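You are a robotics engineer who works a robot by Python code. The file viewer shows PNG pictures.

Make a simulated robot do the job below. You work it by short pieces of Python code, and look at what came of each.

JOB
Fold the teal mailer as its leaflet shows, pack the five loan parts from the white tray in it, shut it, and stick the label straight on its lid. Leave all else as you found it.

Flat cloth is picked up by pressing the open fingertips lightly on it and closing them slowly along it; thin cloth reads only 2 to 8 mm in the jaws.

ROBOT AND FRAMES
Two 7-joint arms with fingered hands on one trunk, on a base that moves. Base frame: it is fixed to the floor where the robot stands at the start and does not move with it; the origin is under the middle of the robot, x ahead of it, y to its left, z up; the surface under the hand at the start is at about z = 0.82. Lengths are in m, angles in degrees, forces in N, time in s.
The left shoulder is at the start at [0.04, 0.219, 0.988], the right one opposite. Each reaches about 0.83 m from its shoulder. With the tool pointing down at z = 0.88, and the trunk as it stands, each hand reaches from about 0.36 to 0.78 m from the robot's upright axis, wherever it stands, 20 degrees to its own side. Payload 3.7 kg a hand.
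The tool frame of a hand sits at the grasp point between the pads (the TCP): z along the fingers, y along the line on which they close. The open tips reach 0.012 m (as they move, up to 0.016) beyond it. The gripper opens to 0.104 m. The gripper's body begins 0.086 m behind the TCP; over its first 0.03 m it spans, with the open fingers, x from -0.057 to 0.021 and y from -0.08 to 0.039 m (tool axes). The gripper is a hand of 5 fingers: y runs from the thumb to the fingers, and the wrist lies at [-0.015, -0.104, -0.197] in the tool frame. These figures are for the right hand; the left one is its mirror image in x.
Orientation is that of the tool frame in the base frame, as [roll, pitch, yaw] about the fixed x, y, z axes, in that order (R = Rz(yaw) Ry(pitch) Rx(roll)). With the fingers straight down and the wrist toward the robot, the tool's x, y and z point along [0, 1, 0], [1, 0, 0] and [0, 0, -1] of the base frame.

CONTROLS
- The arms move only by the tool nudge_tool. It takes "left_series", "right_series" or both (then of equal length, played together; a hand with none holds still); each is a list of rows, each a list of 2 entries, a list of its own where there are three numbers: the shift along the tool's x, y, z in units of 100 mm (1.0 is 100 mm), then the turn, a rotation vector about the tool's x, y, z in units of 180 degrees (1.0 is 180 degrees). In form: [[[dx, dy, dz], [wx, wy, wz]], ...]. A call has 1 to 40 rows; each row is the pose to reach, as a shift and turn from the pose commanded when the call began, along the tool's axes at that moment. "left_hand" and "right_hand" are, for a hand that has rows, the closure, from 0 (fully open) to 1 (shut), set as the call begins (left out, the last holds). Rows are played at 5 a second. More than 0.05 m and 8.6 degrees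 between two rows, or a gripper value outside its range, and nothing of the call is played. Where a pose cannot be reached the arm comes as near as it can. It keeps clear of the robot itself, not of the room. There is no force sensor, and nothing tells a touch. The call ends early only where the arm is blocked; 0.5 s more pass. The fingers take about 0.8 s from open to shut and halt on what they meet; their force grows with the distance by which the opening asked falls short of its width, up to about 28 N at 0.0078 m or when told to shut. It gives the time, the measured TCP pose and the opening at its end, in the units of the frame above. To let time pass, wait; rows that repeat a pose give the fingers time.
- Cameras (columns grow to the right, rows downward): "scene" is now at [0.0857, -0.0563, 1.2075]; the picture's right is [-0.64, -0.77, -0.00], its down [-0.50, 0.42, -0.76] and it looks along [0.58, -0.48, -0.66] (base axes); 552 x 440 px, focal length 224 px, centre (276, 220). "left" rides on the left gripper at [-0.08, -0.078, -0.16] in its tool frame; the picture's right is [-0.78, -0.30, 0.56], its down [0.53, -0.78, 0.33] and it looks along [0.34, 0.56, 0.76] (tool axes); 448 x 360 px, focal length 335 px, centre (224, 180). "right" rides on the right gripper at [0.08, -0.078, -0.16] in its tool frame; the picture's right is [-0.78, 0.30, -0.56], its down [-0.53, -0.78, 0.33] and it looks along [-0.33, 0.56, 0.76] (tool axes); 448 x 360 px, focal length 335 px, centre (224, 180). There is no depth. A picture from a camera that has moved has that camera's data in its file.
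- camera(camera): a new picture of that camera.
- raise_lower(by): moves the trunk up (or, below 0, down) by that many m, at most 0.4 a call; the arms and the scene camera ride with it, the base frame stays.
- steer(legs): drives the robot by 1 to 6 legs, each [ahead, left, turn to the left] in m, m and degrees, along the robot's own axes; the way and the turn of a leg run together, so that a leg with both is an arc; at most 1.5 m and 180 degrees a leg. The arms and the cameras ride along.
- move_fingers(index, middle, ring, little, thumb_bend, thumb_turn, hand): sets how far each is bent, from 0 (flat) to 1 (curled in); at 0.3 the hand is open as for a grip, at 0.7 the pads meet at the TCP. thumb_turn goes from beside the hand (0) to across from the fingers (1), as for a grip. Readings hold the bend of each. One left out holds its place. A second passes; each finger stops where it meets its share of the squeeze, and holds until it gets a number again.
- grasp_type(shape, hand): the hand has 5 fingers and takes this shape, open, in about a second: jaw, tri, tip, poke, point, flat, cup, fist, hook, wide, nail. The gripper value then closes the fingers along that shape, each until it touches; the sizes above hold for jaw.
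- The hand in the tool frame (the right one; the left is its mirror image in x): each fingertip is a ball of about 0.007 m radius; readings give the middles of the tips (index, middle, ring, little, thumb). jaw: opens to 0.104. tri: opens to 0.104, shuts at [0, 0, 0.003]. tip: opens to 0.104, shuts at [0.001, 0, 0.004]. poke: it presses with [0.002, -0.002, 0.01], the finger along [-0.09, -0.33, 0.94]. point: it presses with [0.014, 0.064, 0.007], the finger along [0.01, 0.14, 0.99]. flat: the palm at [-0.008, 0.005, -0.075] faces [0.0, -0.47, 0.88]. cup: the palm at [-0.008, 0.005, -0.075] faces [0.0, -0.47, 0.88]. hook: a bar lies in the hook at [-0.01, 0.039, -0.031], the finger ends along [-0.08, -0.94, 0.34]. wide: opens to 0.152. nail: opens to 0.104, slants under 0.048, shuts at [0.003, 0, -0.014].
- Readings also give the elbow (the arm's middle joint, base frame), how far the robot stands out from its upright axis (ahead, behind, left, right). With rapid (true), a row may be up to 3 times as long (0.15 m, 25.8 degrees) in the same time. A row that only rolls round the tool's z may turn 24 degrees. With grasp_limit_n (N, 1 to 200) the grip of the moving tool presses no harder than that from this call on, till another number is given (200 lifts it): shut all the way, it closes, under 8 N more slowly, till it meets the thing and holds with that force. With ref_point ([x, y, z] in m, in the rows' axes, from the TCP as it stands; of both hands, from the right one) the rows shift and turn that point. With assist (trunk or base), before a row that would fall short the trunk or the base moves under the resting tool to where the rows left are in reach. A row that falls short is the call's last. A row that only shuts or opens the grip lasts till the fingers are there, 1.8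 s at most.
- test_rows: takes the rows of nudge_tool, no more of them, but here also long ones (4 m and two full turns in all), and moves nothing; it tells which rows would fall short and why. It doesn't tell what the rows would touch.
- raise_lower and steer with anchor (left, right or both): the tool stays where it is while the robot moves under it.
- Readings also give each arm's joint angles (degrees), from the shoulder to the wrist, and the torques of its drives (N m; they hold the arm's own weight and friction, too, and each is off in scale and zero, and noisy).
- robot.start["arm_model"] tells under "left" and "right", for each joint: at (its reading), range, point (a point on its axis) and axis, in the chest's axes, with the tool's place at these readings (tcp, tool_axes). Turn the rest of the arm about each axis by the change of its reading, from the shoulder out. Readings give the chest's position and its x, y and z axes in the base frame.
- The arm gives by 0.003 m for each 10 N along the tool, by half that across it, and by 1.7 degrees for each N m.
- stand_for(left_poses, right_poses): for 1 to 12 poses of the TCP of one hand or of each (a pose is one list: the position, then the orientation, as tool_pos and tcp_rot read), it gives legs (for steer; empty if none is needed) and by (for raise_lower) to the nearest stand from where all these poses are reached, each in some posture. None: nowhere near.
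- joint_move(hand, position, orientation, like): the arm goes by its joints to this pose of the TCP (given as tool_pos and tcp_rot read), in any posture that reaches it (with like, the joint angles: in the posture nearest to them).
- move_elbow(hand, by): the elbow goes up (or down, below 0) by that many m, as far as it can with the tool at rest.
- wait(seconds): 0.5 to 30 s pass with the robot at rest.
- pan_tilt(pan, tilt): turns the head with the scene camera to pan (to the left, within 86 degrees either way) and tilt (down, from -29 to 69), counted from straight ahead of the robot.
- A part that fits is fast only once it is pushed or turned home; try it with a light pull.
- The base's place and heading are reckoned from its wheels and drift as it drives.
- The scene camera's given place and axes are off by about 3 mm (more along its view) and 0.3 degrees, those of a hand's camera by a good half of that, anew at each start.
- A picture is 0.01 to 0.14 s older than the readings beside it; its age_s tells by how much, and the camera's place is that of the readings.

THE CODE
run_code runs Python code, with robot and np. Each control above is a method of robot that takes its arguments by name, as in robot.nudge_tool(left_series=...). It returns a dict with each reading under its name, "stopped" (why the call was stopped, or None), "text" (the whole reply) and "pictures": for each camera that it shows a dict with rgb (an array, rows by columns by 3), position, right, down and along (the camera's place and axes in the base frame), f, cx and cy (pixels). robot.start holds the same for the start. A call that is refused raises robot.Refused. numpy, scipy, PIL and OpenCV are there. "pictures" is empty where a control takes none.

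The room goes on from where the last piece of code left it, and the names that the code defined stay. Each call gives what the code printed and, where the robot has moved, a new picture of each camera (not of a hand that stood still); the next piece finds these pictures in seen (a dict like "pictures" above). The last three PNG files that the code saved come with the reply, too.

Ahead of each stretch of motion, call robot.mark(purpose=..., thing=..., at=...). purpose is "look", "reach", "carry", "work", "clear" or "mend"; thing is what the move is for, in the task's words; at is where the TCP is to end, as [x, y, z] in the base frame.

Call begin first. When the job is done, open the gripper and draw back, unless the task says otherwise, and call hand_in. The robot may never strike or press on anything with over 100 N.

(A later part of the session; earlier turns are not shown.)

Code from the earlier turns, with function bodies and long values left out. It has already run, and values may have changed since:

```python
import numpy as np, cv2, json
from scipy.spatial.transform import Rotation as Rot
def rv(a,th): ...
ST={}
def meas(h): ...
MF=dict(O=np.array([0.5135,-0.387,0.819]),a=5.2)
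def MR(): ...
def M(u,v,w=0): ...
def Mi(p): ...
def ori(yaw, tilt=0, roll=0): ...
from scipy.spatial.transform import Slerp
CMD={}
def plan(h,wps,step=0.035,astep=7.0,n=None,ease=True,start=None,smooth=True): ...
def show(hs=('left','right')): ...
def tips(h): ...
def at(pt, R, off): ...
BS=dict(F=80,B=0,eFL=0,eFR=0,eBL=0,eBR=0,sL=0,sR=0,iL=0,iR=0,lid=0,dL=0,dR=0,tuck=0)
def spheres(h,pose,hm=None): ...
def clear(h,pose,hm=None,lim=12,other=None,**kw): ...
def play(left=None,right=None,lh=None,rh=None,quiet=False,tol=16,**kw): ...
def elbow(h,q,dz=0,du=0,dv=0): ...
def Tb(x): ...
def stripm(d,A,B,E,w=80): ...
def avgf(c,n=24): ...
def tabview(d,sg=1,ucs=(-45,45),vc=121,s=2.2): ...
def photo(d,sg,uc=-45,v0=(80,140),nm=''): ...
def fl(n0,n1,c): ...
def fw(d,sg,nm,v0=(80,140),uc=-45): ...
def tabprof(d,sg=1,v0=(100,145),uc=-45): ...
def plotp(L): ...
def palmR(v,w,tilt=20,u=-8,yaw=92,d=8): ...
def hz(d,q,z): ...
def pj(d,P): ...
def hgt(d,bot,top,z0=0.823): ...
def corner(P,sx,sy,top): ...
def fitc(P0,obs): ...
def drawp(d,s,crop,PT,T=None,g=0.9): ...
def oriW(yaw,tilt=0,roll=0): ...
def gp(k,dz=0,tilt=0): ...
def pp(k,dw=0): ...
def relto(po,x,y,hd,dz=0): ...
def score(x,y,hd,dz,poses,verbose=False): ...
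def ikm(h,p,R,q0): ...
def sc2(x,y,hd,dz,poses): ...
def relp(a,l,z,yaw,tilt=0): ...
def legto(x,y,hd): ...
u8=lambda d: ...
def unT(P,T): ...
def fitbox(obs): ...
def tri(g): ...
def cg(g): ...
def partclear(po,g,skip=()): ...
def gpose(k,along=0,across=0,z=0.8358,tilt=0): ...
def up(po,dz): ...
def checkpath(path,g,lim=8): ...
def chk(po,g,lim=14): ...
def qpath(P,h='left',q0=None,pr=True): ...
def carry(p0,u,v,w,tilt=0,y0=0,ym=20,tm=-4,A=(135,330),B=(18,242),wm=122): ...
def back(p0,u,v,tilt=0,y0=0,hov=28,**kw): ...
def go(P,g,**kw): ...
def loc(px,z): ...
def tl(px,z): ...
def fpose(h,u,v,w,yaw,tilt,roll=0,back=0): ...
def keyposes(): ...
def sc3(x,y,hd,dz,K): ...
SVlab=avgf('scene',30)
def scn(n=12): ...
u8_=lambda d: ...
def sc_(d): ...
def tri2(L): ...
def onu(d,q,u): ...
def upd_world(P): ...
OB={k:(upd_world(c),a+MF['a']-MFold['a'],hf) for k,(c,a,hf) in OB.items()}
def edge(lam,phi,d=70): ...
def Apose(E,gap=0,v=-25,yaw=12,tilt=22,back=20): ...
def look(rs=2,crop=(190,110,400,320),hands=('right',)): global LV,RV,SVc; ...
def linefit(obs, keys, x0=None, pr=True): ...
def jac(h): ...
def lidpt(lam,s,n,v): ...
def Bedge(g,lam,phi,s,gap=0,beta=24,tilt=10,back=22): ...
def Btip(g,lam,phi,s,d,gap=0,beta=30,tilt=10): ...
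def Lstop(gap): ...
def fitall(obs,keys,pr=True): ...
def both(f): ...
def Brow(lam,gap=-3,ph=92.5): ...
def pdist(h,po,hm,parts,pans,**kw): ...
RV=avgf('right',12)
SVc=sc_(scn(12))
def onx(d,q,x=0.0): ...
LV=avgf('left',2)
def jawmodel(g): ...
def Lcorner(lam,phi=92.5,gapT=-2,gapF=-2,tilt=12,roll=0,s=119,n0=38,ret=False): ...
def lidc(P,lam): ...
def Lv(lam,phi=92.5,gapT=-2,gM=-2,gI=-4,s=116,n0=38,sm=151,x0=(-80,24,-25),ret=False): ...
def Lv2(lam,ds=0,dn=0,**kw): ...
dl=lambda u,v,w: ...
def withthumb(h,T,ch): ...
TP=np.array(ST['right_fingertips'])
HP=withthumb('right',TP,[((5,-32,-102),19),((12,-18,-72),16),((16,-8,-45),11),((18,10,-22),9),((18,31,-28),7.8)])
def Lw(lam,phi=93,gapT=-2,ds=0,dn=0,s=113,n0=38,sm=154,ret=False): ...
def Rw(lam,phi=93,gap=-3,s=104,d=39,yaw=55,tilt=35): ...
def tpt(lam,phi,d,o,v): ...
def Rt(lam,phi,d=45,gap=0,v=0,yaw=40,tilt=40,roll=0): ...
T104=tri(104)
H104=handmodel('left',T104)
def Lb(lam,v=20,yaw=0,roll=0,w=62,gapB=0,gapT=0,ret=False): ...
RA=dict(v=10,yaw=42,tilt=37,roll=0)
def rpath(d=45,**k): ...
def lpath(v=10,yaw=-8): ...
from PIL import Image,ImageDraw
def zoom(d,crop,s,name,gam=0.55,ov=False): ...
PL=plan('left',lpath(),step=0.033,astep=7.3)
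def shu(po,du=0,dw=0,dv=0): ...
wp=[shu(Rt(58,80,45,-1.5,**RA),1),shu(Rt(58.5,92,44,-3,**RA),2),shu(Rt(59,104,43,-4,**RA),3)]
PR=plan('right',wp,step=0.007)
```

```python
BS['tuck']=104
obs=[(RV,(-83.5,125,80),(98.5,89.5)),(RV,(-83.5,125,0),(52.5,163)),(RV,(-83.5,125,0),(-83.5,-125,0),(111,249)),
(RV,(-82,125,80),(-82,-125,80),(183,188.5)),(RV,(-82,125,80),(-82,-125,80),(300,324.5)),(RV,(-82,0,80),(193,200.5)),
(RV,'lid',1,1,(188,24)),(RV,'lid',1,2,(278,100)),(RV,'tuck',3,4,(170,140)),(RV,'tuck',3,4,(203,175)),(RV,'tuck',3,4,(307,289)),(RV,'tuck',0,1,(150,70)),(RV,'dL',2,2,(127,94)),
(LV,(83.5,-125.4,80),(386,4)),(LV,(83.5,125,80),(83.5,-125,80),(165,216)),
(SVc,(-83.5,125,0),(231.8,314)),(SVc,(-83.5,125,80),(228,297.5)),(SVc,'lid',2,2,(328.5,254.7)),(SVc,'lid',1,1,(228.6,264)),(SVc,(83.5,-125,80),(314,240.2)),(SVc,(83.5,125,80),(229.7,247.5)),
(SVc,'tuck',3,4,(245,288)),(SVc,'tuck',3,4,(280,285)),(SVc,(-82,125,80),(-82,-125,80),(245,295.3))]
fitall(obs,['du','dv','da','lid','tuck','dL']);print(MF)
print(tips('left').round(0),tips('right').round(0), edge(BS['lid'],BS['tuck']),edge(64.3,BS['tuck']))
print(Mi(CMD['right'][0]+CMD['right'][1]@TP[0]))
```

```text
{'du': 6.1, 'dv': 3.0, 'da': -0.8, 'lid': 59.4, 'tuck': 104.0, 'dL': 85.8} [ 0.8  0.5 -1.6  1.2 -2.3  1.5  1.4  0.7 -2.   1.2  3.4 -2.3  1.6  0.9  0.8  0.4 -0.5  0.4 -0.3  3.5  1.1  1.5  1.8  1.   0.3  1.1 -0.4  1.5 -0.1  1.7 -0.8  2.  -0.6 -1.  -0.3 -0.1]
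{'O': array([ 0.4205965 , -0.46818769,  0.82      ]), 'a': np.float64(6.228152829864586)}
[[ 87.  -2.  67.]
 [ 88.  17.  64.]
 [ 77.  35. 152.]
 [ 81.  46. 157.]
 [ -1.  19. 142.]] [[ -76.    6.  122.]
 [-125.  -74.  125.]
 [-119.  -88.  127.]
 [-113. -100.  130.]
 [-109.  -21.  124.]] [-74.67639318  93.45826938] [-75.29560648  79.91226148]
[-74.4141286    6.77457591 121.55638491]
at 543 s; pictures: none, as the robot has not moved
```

```python
r0=CMD['right'];l0=CMD['left'];b0=tpt(59.4,104,43,9,0)
def Rrel(lam,phi): 
    d=tpt(lam,phi,43,9,0)-b0;return shu(r0,d[0],d[2])
piv=M(87,8,65)
def Lrot(a,dw=0,du=0):
    Q=rv(MR()[:,1],-a);return shu((piv+Q@(l0[0]-piv),Q@l0[1]),du,dw)
seq=[(60.8,104,2),(62.3,104,4),(63.8,104,5.7),(65.3,103.5,7.3),(66.8,102.7,8.9),(68.3,101.7,10.5),(69.5,101,12)]
PR=[Rrel(l,p) for l,p,a in seq];PL=[Lrot(a) for l,p,a in seq]
for a,b in zip(PL,PR): print(Mi(a[0]+a[1]@T104[4]).round(0),Mi(a[0]+a[1]@T104[0]).round(0),Mi(b[0]+b[1]@TP[0]).round(0))
print(clear('left',PL[-1],H104,other=spheres('right',PR[-1],HP),lid=69,tuck=101),clear('right',PR[-1],HP,lid=69,tuck=101))
robot.mark(purpose='work',thing="mailer's lid and tuck flap",at=[float(x) for x in PR[-1][0]])
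play(left=PL,right=PR)
look(hands=('right',));zoom(RV,(40,10,280,250),4,'a.png',0.45)
print(tips('left').round(0),tips('right').round(0))
```

```text
[ -6.  18. 137.] [85.  0. 62.] [-75.   7. 118.]
[ -8.  18. 134.] [85.  0. 62.] [-76.   7. 114.]
[-10.  18. 131.] [85.  0. 62.] [-77.   7. 109.]
[-12.  18. 129.] [85.  0. 62.] [-78.   7. 105.]
[-14.  18. 126.] [85.  0. 62.] [-79.   7. 101.]
[-15.  18. 123.] [86.  0. 62.] [-81.   7.  97.]
[-17.  18. 120.] [86.  0. 62.] [-82.   7.  94.]
idx-B -4, mid-B -3, idx-lid -2, mid-lid 6, th-lid -8 idx-F 6, idx-tuck -0
left M [38.6 14.5 97.3] err [1.7 0.2 3.6] aerr 0.3 gap 0.0925 q [88.7, 15.4, -87.2, 70.1, 79.8, -88.0, 58.0] tq [13.21, -0.24, 6.45, 2.47, 0.5, 0.02, -0.22]
right M [-107.3  -37.9   53.2] err [ 0.9 -0.  -2.1] aerr 0.1 gap 0.0961 q [30.2, 52.3, -59.4, 127.9, 21.4, -22.6, 31.2] tq [9.53, 3.94, 6.41, 2.55, -0.37, 0.75, 0.09]
[[ 82.   2.  68.]
 [ 89.  18.  66.]
 [ 61.  36. 149.]
 [ 64.  47. 155.]
 [-12.  20. 123.]] [[ -81.    4.   90.]
 [-130.  -72.   95.]
 [-124.  -87.   97.]
 [-118.  -98.  100.]
 [-114.  -19.   94.]]
at 548 s; pictures: scene, right, left, s.png, r.png, a.png
```

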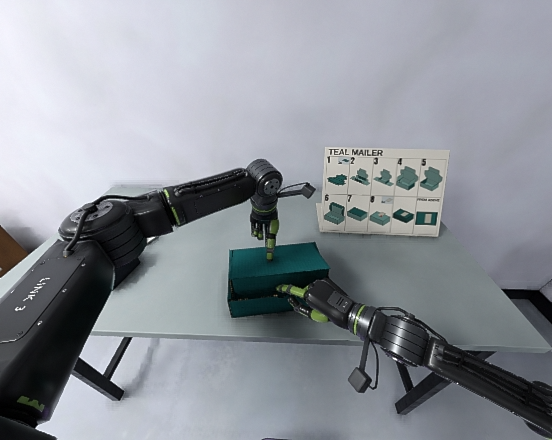

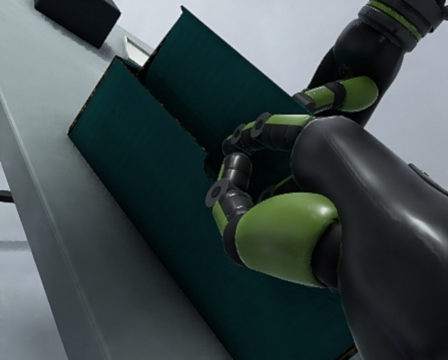

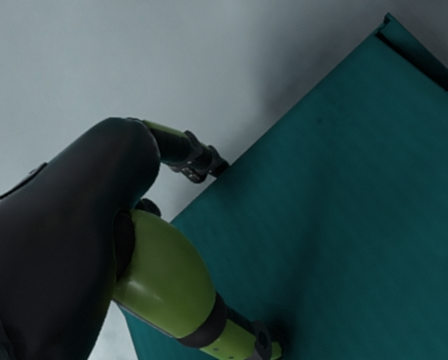

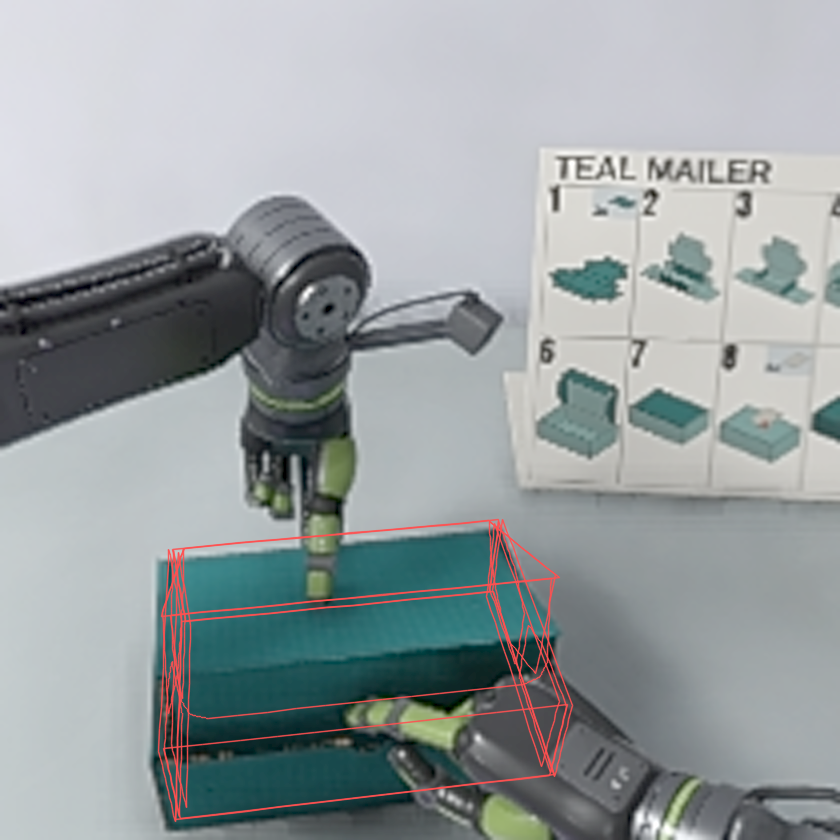

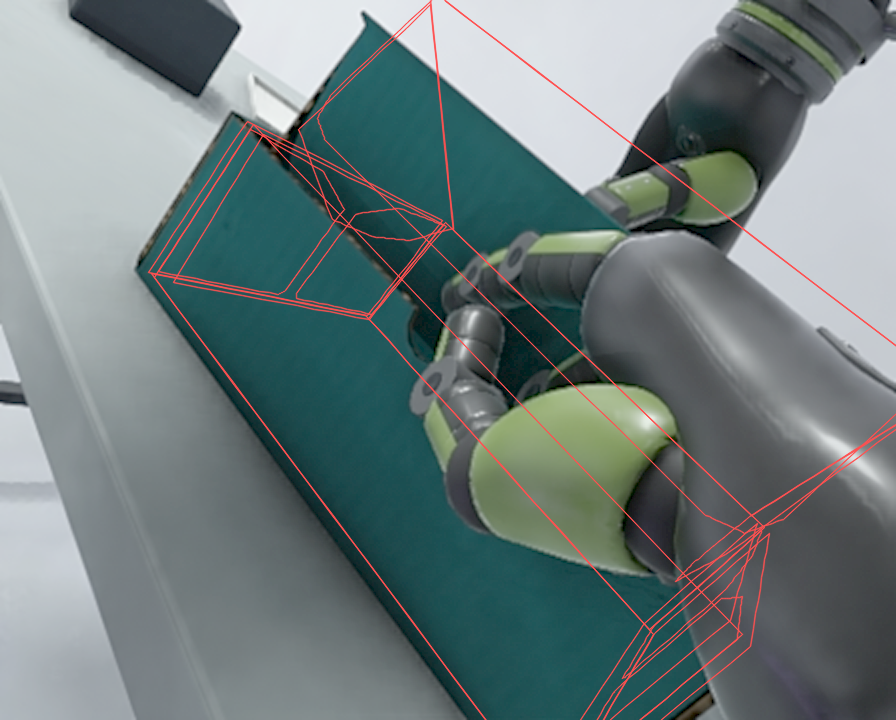

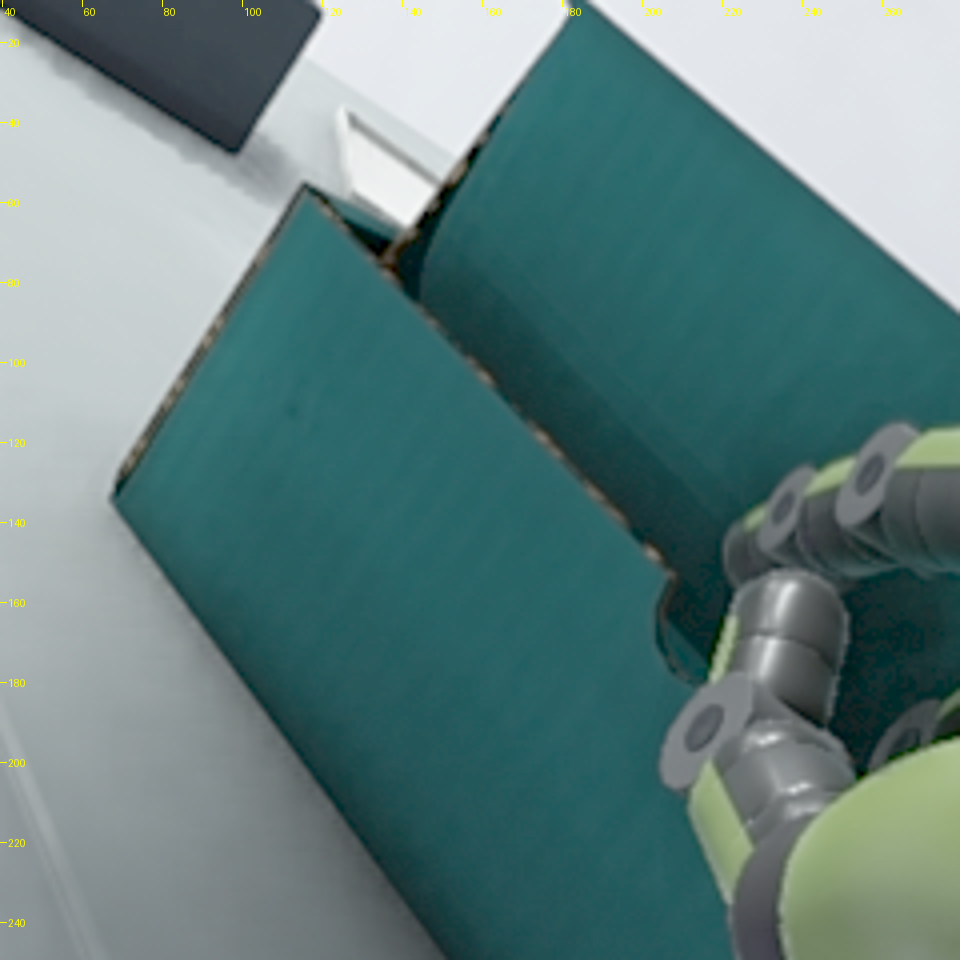

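```python
LV=avgf('left',8)
zoom(SVc,(215,230,345,330),8,'c.png');zoom(RV,(150,0,448,360),3,'b.png',0.45)
```

```text
at 550 s; pictures: c.png, b.png
```

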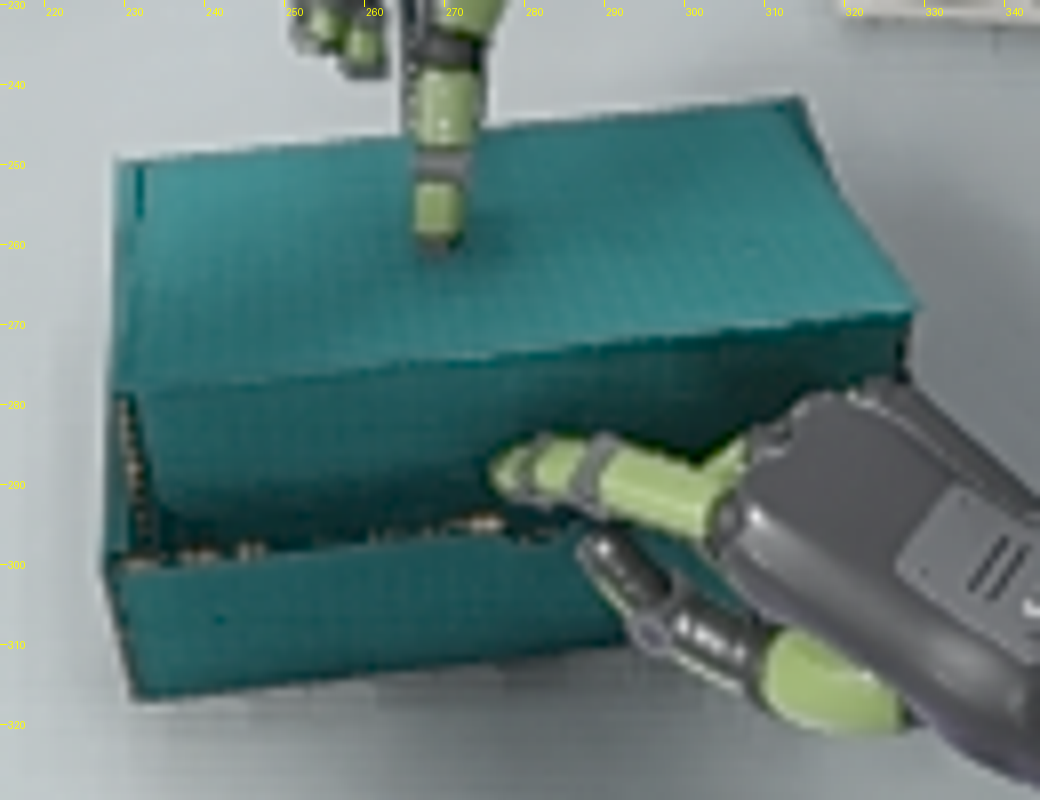

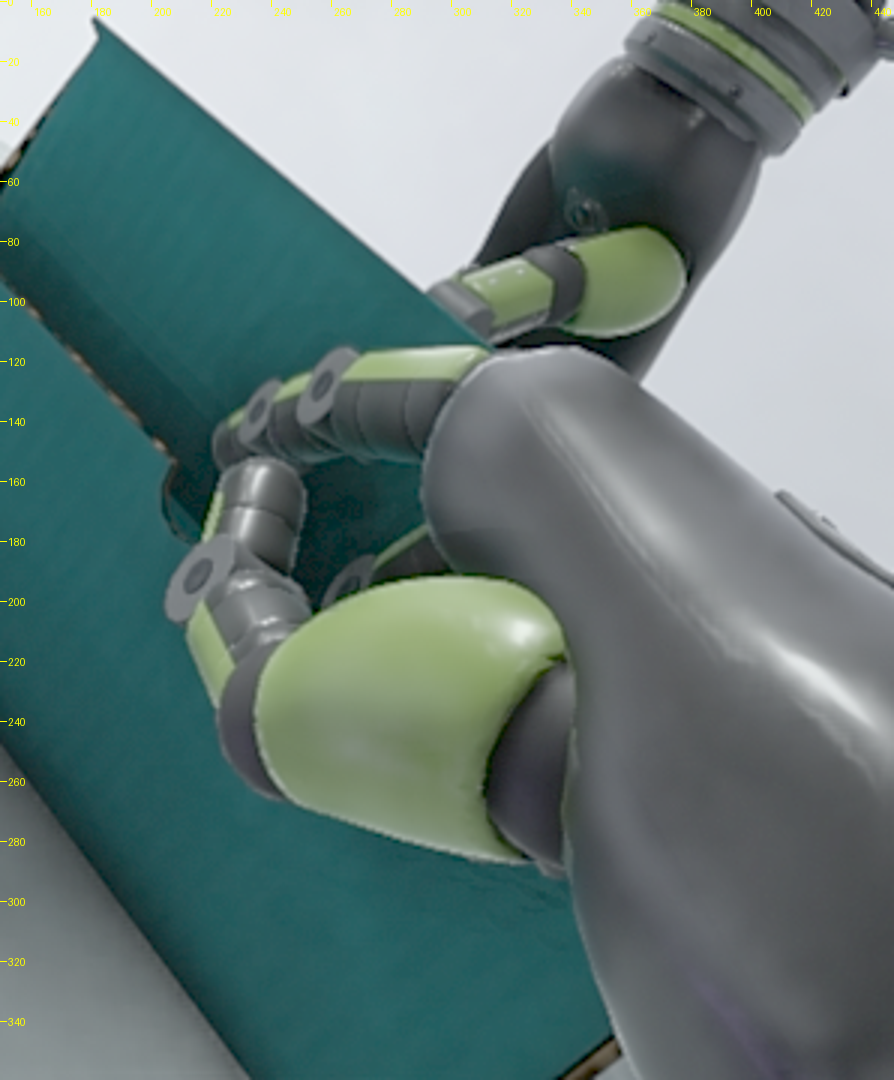

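```python
BS['lid']=68
obs=[(RV,(-83.5,125,80),(115.5,55)),(RV,(-83.5,125,0),(66.5,133.5)),(RV,(-83.5,125,0),(-83.5,-125,0),(232,358)),
(RV,(-82,125,80),(-82,-125,80),(204,149)),
(RV,'lid',1,1,(181,6)),(RV,'lid',1,2,(291,96)),(RV,'tuck',0,1,(150,62)),
(LV,(83.5,-125.4,80),(388,12)),
(SVc,(-83.5,125,0),(231,317)),(SVc,(-83.5,125,80),(227.5,300.5)),(SVc,'lid',2,2,(329,268)),(SVc,'lid',1,1,(229,278)),(SVc,(83.5,-125,80),(314.3,241.5)),(SVc,(83.5,125,80),(229,249.5)),
(SVc,(-82,125,80),(-82,-125,80),(245,298))]
fitall(obs,['du','dv','da','lid','tuck']);print(MF,edge(BS['lid'],BS['tuck']))
print(tips('left').round(0),tips('right').round(0))
def Rl(lam,s=147,gap=0,v=0,yaw=42,tilt=15): return at(M(*lidpt(lam,s,-(8.4+gap),v)),ori(yaw,tilt),TP[0])
lam=BS['lid'];r0=CMD['right'];tp0=Mi(r0[0]+r0[1]@TP[0])
wp=[at(M(tp0[0]-12,tp0[1]-2,tp0[2]+7),r0[1],TP[0]),at(M(-90,0,138),ori(42,28),TP[0]),at(M(-72,0,160),ori(42,19),TP[0]),Rl(lam,gap=6),Rl(lam,gap=0)]
PR=plan('right',wp,step=0.02)
for po in PR: print(Mi(po[0]+po[1]@TP[0]).round(0),clear('right',po,HP,other=spheres('left',meas('left'),H104)))
PR2=[Rl(l,gap=-2) for l in(74,80,85,89,92)]
print(clear('right',PR2[-1],HP,lid=90,tuck=90));print(qpath(PR+PR2,'right',pr=False).round(0)[[0,-6,-1]])
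```

```text
{'du': -5.6, 'dv': 1.1, 'da': 0.1, 'lid': 68.7, 'tuck': 108.9} [ 0.7 -0.1 -1.1  0.8 -1.1  2.1  2.3  1.9 -1.2 -0.  -0.8  3.5  1.7  1.   0.8 -0.4  0.9 -1.3  1.5 -1.   1.4 -0.8  2.  -1.1  0.4]
{'O': array([ 0.41501347, -0.46711113,  0.82      ]), 'a': np.float64(6.344662029452465)} [-68.86645368  67.26246765]
[[ 87.   0.  68.]
 [ 95.  16.  66.]
 [ 67.  34. 149.]
 [ 70.  45. 155.]
 [ -6.  18. 123.]] [[ -76.    2.   90.]
 [-125.  -73.   95.]
 [-119.  -88.   97.]
 [-113.  -99.  100.]
 [-109.  -21.   94.]]
[-88.   3. 101.] 
[-90.   2. 110.] 
[-91.   0. 125.] 
[-90.   0. 139.] 
[-82.   0. 155.] 
[-71.  -0. 160.] 
[-54.  -0. 152.] idx-lid 9, idx-tuck 10
[-52.   0. 141.] idx-lid -1, idx-tuck 6
idx-F 9, idx-lid -7, idx-tuck 4
[[ 29.  54. -58. 131.  21. -23.  32.   0.]
 [ 60.  47. -62. 128.  56. -58.  25.   0.]
 [ 51.  48. -66. 128.  46. -51.  25.   0.]]
at 550 s; pictures: none, as the robot has not moved
```

```python
robot.mark(purpose='reach',thing="front edge of the mailer's lid",at=[float(x) for x in PR[-1][0]])
play(right=PR)
look(hands=('right',))
print(tips('left').round(0),tips('right').round(0))
print(SVlab.keys(),SVlab['position'],SVlab['rgb'].shape);print(OB)
Image.fromarray(np.asarray(u8_(SVlab)['rgb'])).resize((1104,880),Image.BICUBIC).save('lab.png')
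```

```text
right M [-86.7 -52.6 121.6] err [ 0.5 -1.1 -1.8] aerr 0.2 gap 0.0 q [60.4, 46.6, -62.8, 128.0, 55.8, -57.9, 25.6] tq [12.11, 1.31, 6.64, 1.03, -0.26, 1.04, -0.01]
[[ 90.  -2.  67.]
 [ 92.  16.  65.]
 [ 65.  34. 148.]
 [ 67.  45. 154.]
 [ -8.  17. 122.]] [[-52.  -3. 137.]
 [-97. -74. 175.]
 [-90. -88. 179.]
 [-83. -98. 183.]
 [-82. -24. 156.]]
dict_keys(['position', 'right', 'down', 'along', 'f', 'cx', 'cy', 'age_s', 'rgb']) [ 0.1573 -0.1781  1.3391] (440, 552, 3)
{'disp': (array([0.47171858, 0.04396149, 0.855     ]), np.float64(-20.24960034910338), array([0.058, 0.056, 0.037])), 'label': (array([0.40072481, 0.07006878, 0.89      ]), np.float64(-20.24960034910338), array([0.025, 0.034, 0.003]))}
at 554 s; pictures: scene, right, s.png, r.png, lab.png
```

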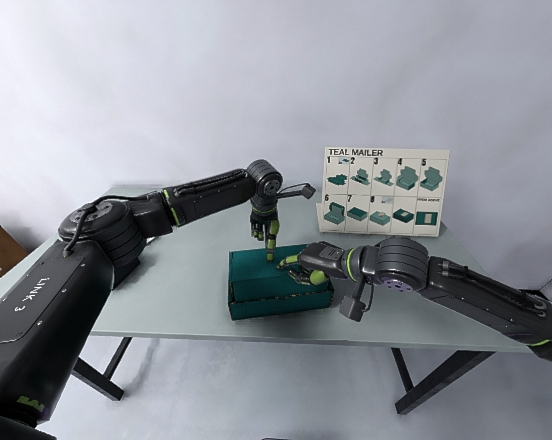

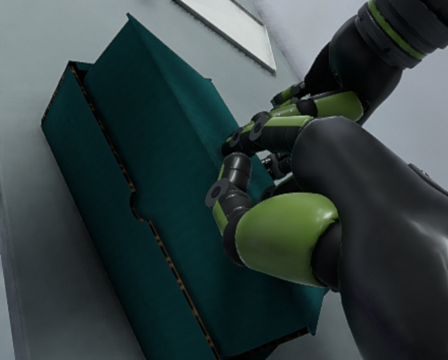

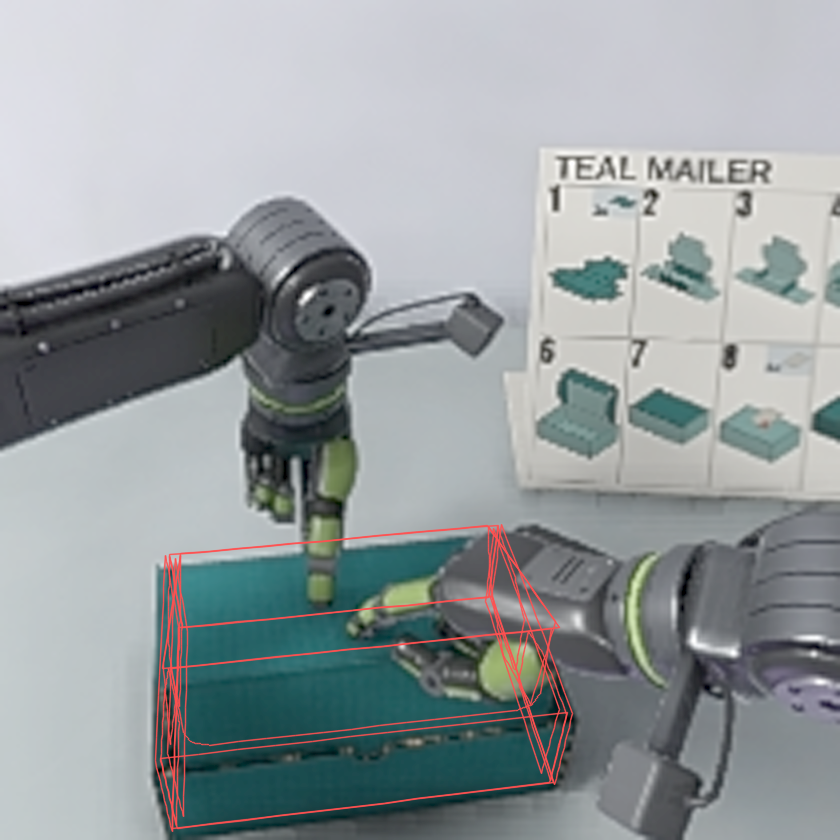

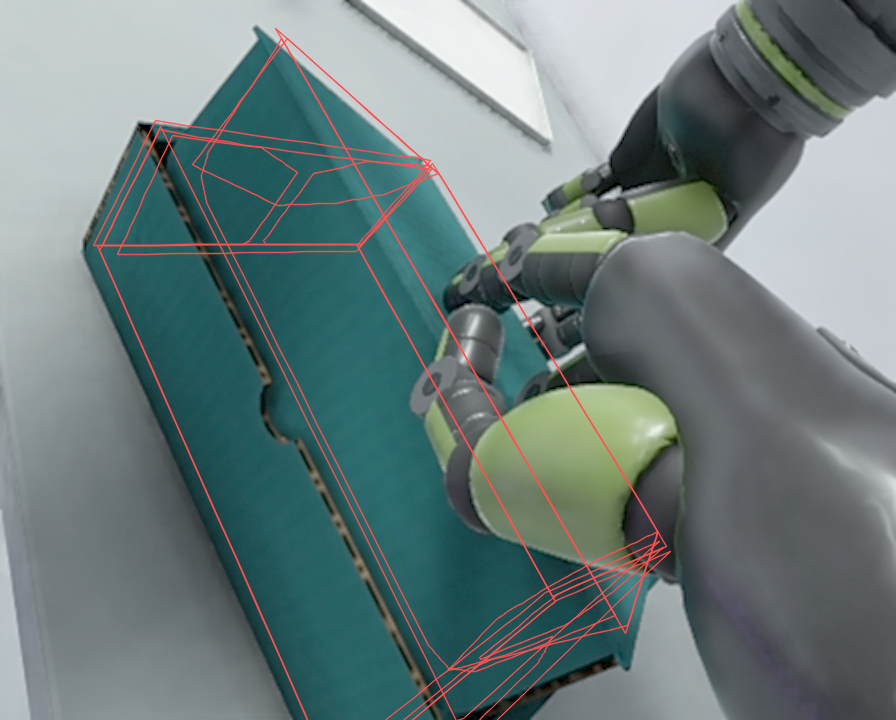

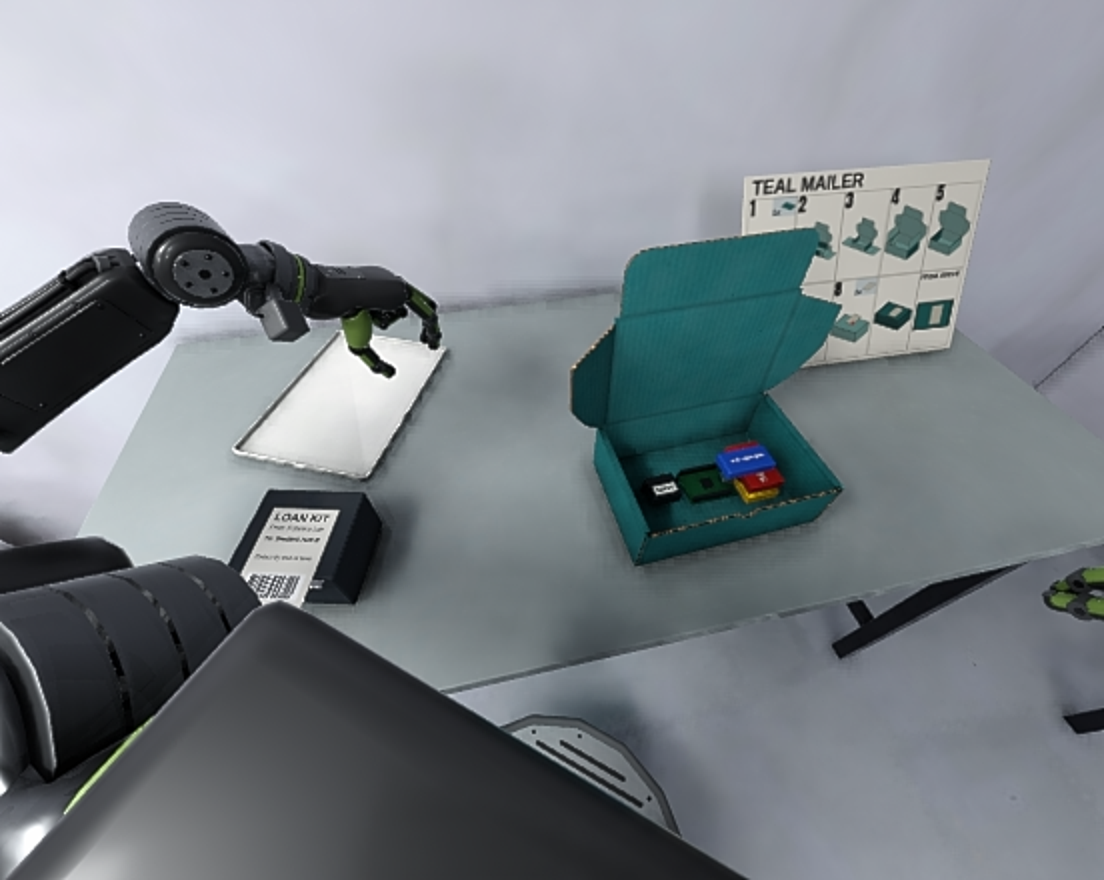

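```python
MF['O']=MF['O']+MR()@np.array([-0.007,0,0]);BS['tuck']=101
qL=np.array(ST['left_joint angles'])
pk=np.array([0.398,0.042,0.891]);pl_=M(-45,-5,108)
for off in(-30,-15,0,15,30):
    for t in(60,):
        a=ikm('left',pk,oriW(-17+off,t),[40,50,-40,80,60,-40,0]);b=ikm('left',pl_,oriW(6.3+off,t),[20,20,-40,100,60,-40,0])
        print(off,t,a[0].round(0),'e%.0f m%.0f j%d'%a[1:],np.round(elbow('left',a[0]),2),'|',b[0].round(0),'e%.0f m%.0f j%d'%b[1:],np.round(elbow('left',b[0]),2))
print(ST['text'][:2500] if 'text' in ST else ST.keys())
```

```text
-30 60 [ 16.  51.  21.  39. 134. -93. -98.] e0 m22 j6 [0.06 0.   0.96] | [ -5.  11. -35. 127. -40. -26.  41.] e0 m17 j4 [-0.04 -0.19  0.82]
-15 60 [  0.  40.  40.  65. 126. -74. -89.] e0 m38 j5 [ 0.   -0.03  0.9 ] | [  2.  11. -50. 124. -67. -51.  62.] e0 m20 j4 [ 0.   -0.2   0.82]
0 60 [ 11.  91. -63.  83.  71.  62.  18.] e0 m53 j6 [0.01 0.07 1.13] | [  5.   2. -56. 116. -81. -68.  64.] e0 m25 j2 [ 0.01 -0.25  0.82]
15 60 [  8.  93. -63.  96.  95.  62.  -5.] e0 m48 j4 [0.01 0.07 1.14] | [ 15.  -3. -63. 105. -85. -90.  66.] e0 m20 j2 [ 0.06 -0.28  0.83]
30 60 [-23.  30.  31. 106.  31.   0.   6.] e0 m38 j4 [-0.11 -0.07  0.88] | [  17.  -13.  -60.   91.  -93. -101.   67.] e0 m10 j2 [ 0.07 -0.34  0.85]
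dict_keys(['stopped', 'clock', 'left_tool_pos', 'left_tcp_rot', 'left_finger_gap', 'left_shape', 'left_bend', 'left_fingertips', 'left_joint angles', 'left_joint torques', 'left_elbow', 'right_tool_pos', 'right_tcp_rot', 'right_finger_gap', 'right_shape', 'right_bend', 'right_fingertips', 'right_joint angles', 'right_joint torques', 'right_elbow', 'trunk travel left (down, up)', 'robot x, y, heading', 'stands out', 'chest position', 'chest axes', 'head pan, tilt', "left joints allow a turn about the tool's z of", "right joints allow a turn about the tool's z of", 'left hand out of reach, approached as far as the arm can', 'stopped in row 5 (left hand)', 'stopped in row 13 (right hand)', 'taken'])
at 554 s; pictures: none, as the robot has not moved
```

```python
l0=CMD['left']
F=(np.array([0.335,0.02,0.985]),oriW(-14,30))
Rm=Slerp([0,1],Rot.from_matrix([l0[1],F[1]]))([0.08,0.45]).as_matrix()
w1=(shu(l0,8,38,4)[0],Rm[0])
w2=(np.array([0.43,-0.27,1.0]),Rm[1])
PL=plan('left',[shu(l0,5,12),w1,w2,F],step=0.04,astep=7)
PR=plan('right',[Rl(l,140,-g,-2) for l,g in[(74,1),(80,2),(86,3),(90,3),(92,3)]],step=0.007)
print(len(PL),len(PR))
for i,po in enumerate(PL):
    c=clear('left',po,H104,lim=15,other=spheres('right',PR[min(i,len(PR)-1)],HP),lid=70)
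    if c: print(i,c)
print(qpath(PL,'left',pr=False).round(0)[[0,len(PL)//2,-1]])
robot.mark(purpose='work',thing="mailer's lid (right hand); left hand on its way to the label",at=[float(x) for x in PR[-1][0]])
play(left=PL,right=PR)
look(hands=('right','left'),crop=(60,170,360,340))
print(tips('right').round(0))
```

```text
16 11
[[  91.   16.  -87.   71.   80.  -89.   58.    0.]
 [  92.   76.  -82.  122.   66.  -66.   48.    0.]
 [ 106.  119. -105.  113.  113.  -29.  -33.    0.]]
left M [-19.  493.6 164.9] err [-0.3  0.6 -0.1] aerr 0.3 gap 0.1025 q [98.1, 117.9, -100.7, 112.6, 118.4, -25.5, -36.4] tq [0.56, -1.42, 7.86, 1.45, 0.4, 0.85, -0.19]
right M [-92.3 -52.8  65.2] err [1.1 0.7 2.4] aerr 0.6 gap 0.096 q [52.5, 48.9, -66.7, 128.1, 46.4, -50.4, 26.1] tq [8.64, 1.88, 3.46, 1.67, 0.08, -0.26, -0.08]
[[ -57.   -3.   82.]
 [-103.  -74.  119.]
 [ -96.  -88.  123.]
 [ -89.  -99.  127.]
 [ -88.  -25.  100.]]
at 559 s; pictures: scene, right, left, s.png, r.png, l.png
```

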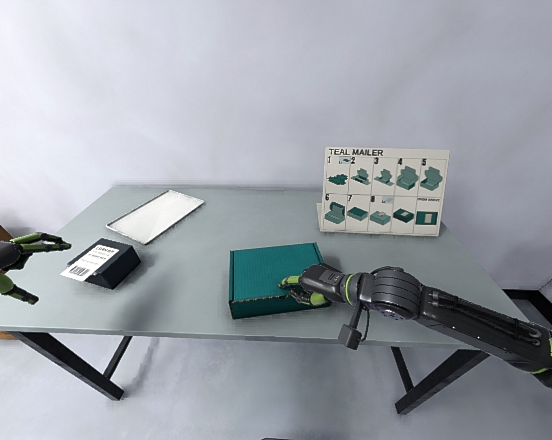

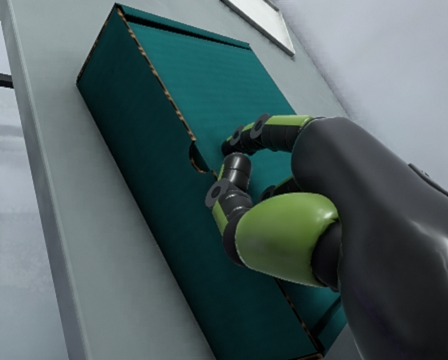

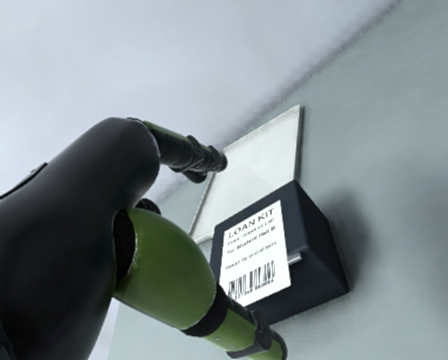

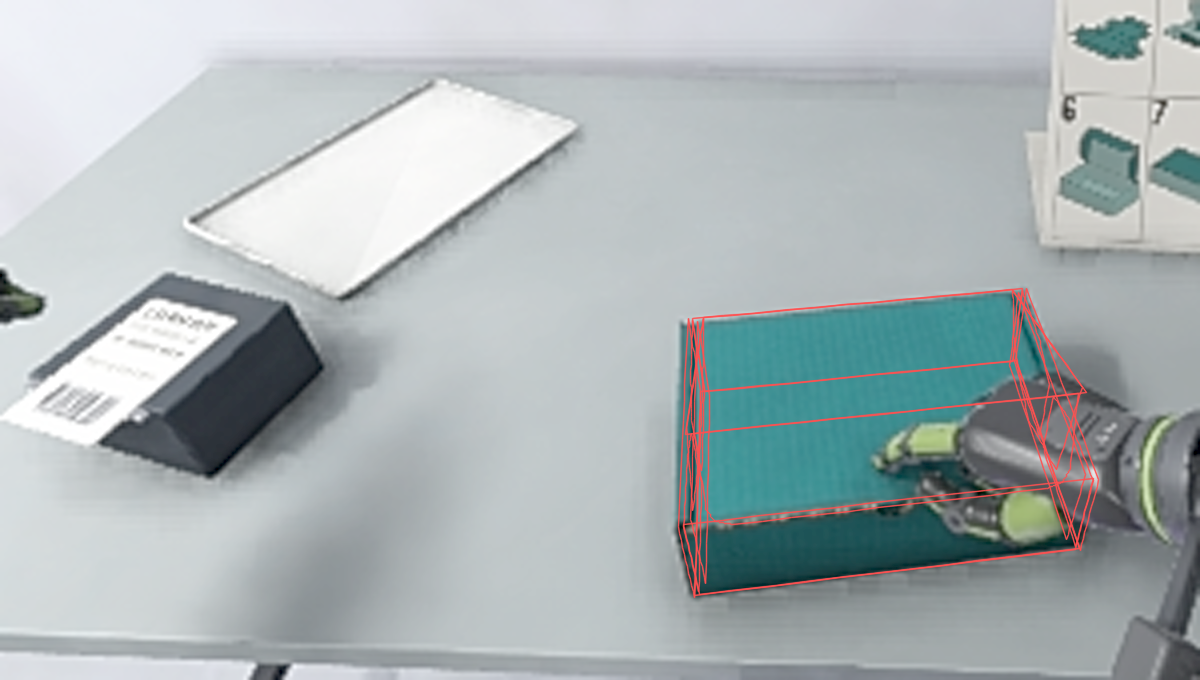

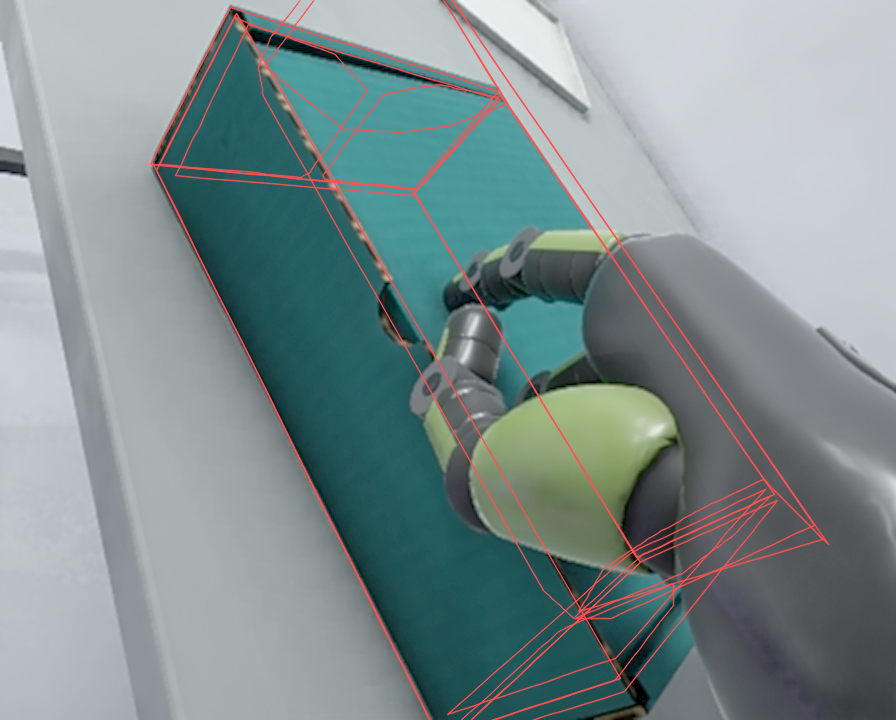

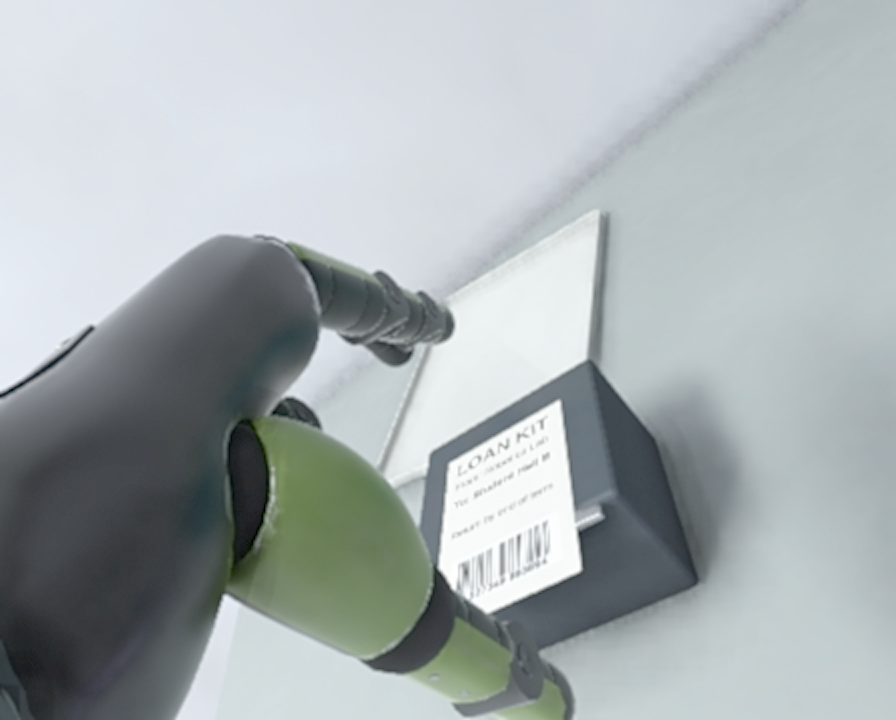

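```python
r0=CMD['right']
F=at(M(0,-95,140),ori(55,15),TP[0])
PR=plan('right',[up(r0,10),shu(r0,8,35,-15),F],step=0.025)
print(qpath(PR,'right',pr=False).round(0)[[0,-1]])
robot.mark(purpose='clear',thing="mailer's lid",at=[float(x) for x in PR[-1][0]])
play(right=PR)
BS.update(lid=90,tuck=90,dL=88,dR=88)
look(hands=('right',));zoom(RV,(0,0,448,360),2,'a.png',0.5);zoom(SVc,(215,230,345,330),8,'c.png')
```

```text
[[ 55.  50. -66. 128.  50. -52.  25.   0.]
 [ 62.  53. -58. 103.  97. -54. -27.   0.]]
right M [ -21.2 -154.2  122.3] err [ 1.7 -1.  -0.5] aerr 0.2 gap 0.0003 q [64.5, 53.7, -61.5, 102.9, 97.9, -52.1, -26.3] tq [12.81, 2.14, 7.62, 0.81, 0.37, 0.91, -0.01]
at 562 s; pictures: scene, right, r.png, a.png, c.png
```

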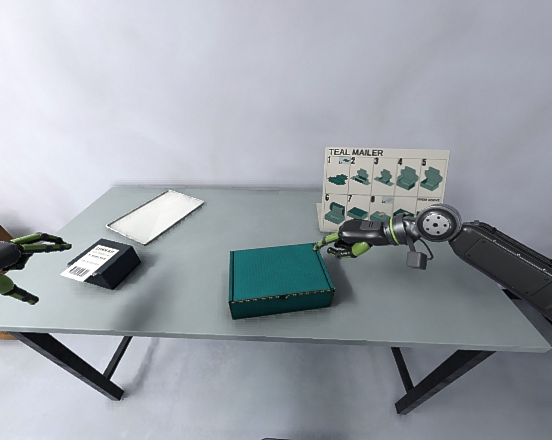

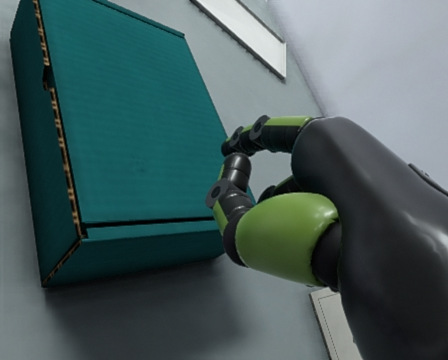

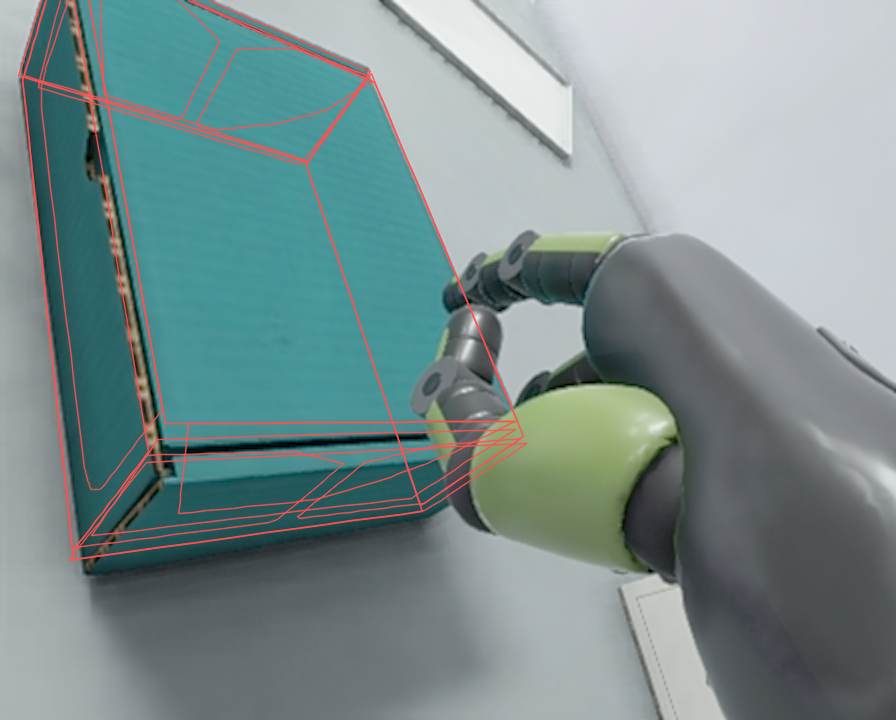

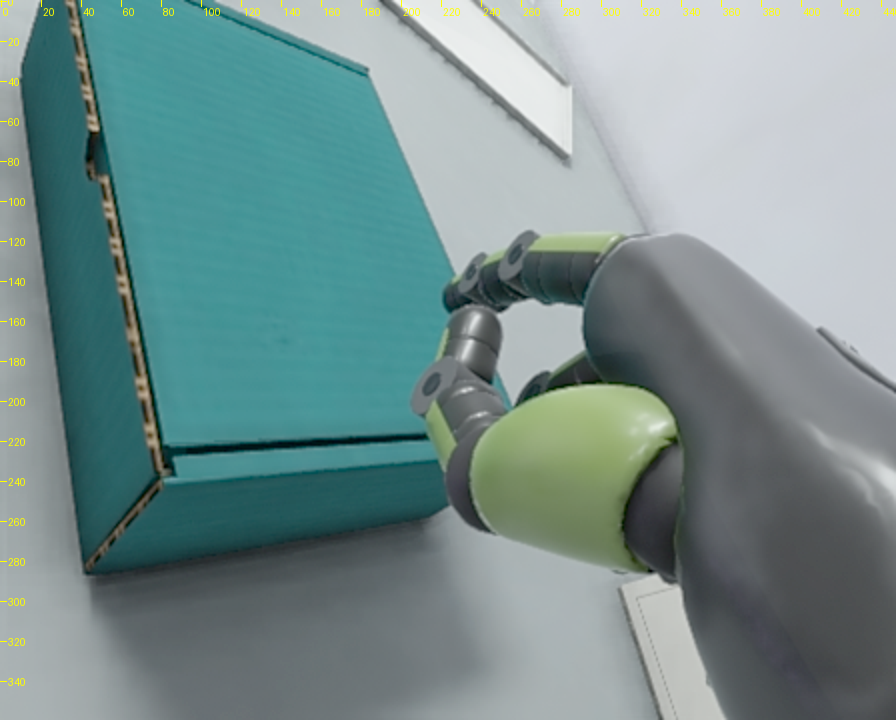

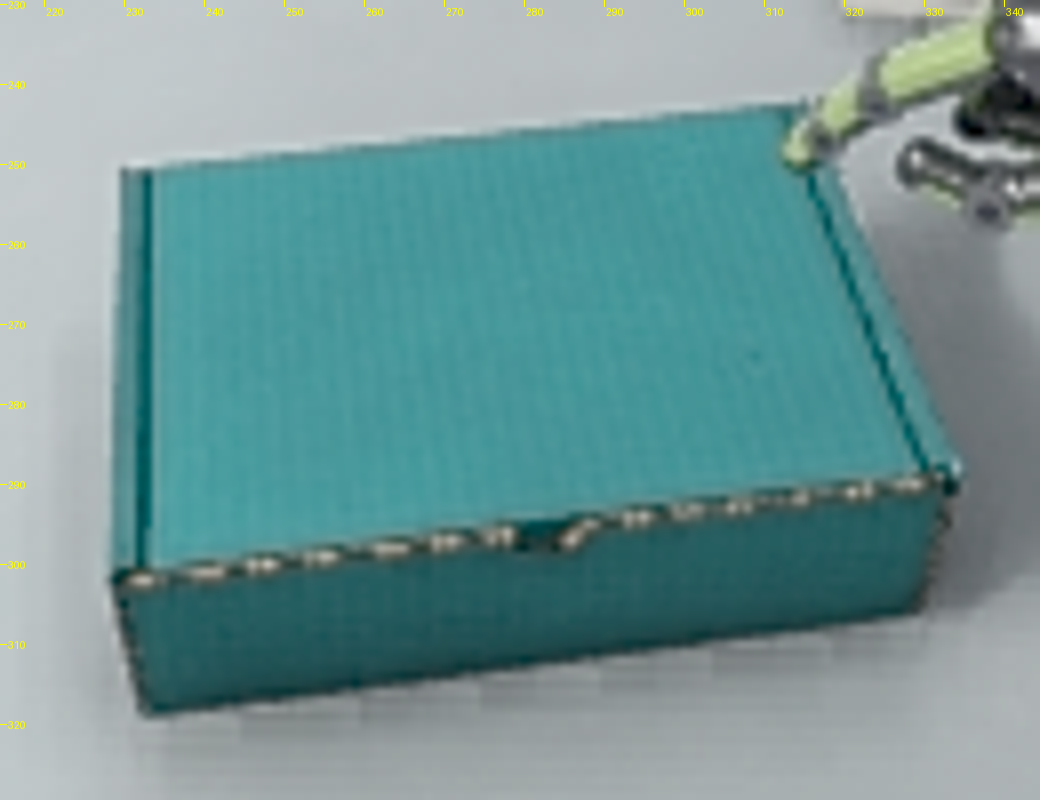

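```python
LV=avgf('left',8)
zoom(LV,(190,170,360,340),6,'a.png',0.9);zoom(SVc,(50,225,150,300),10,'c.png',0.9)
obs=[(RV,(-83.5,-125.4,80),(81.5,240)),(RV,(-83.5,-125.4,0),(42,286.5)),(RV,(-83.5,125.4,0),(10.5,34)),(RV,(83.5,125.4,80),(184,34)),(RV,(-82,0,80),(50,76.5)),
(RV,(-83.5,-125.4,80),(83.5,-125.4,80),(215,230.5)),(RV,(-83.5,-125.4,0),(83.5,-125.4,0),(200,261)),(RV,'lid',2,2,(83,222)),
(SVc,(-83.5,125.4,0),(232.3,319)),(SVc,(-83.5,125.4,80),(228.3,302.3)),(SVc,(83.5,125.4,80),(229.5,250.5)),(SVc,(-83.5,-125.4,80),(335,289)),(SVc,(-83.5,-125.4,0),(330,305.7))]
fitall(obs,['du','dv','da']);print(MF)
```

```text
{'du': 1.4, 'dv': -2.8, 'da': 0.9} [-1.9 -0.4 -3.5  1.2 -3.1  6.2  0.9  1.   1.2 -1.1  2.2  0.4  5.4 -4.1  2.4  1.2  2.2 -0.1  2.3 -0.7  1.5 -0.3  1.5  1.3]
{'O': array([ 0.40942979, -0.47064837,  0.82      ]), 'a': np.float64(7.235763596056233)}
at 562 s; pictures: a.png, c.png
```

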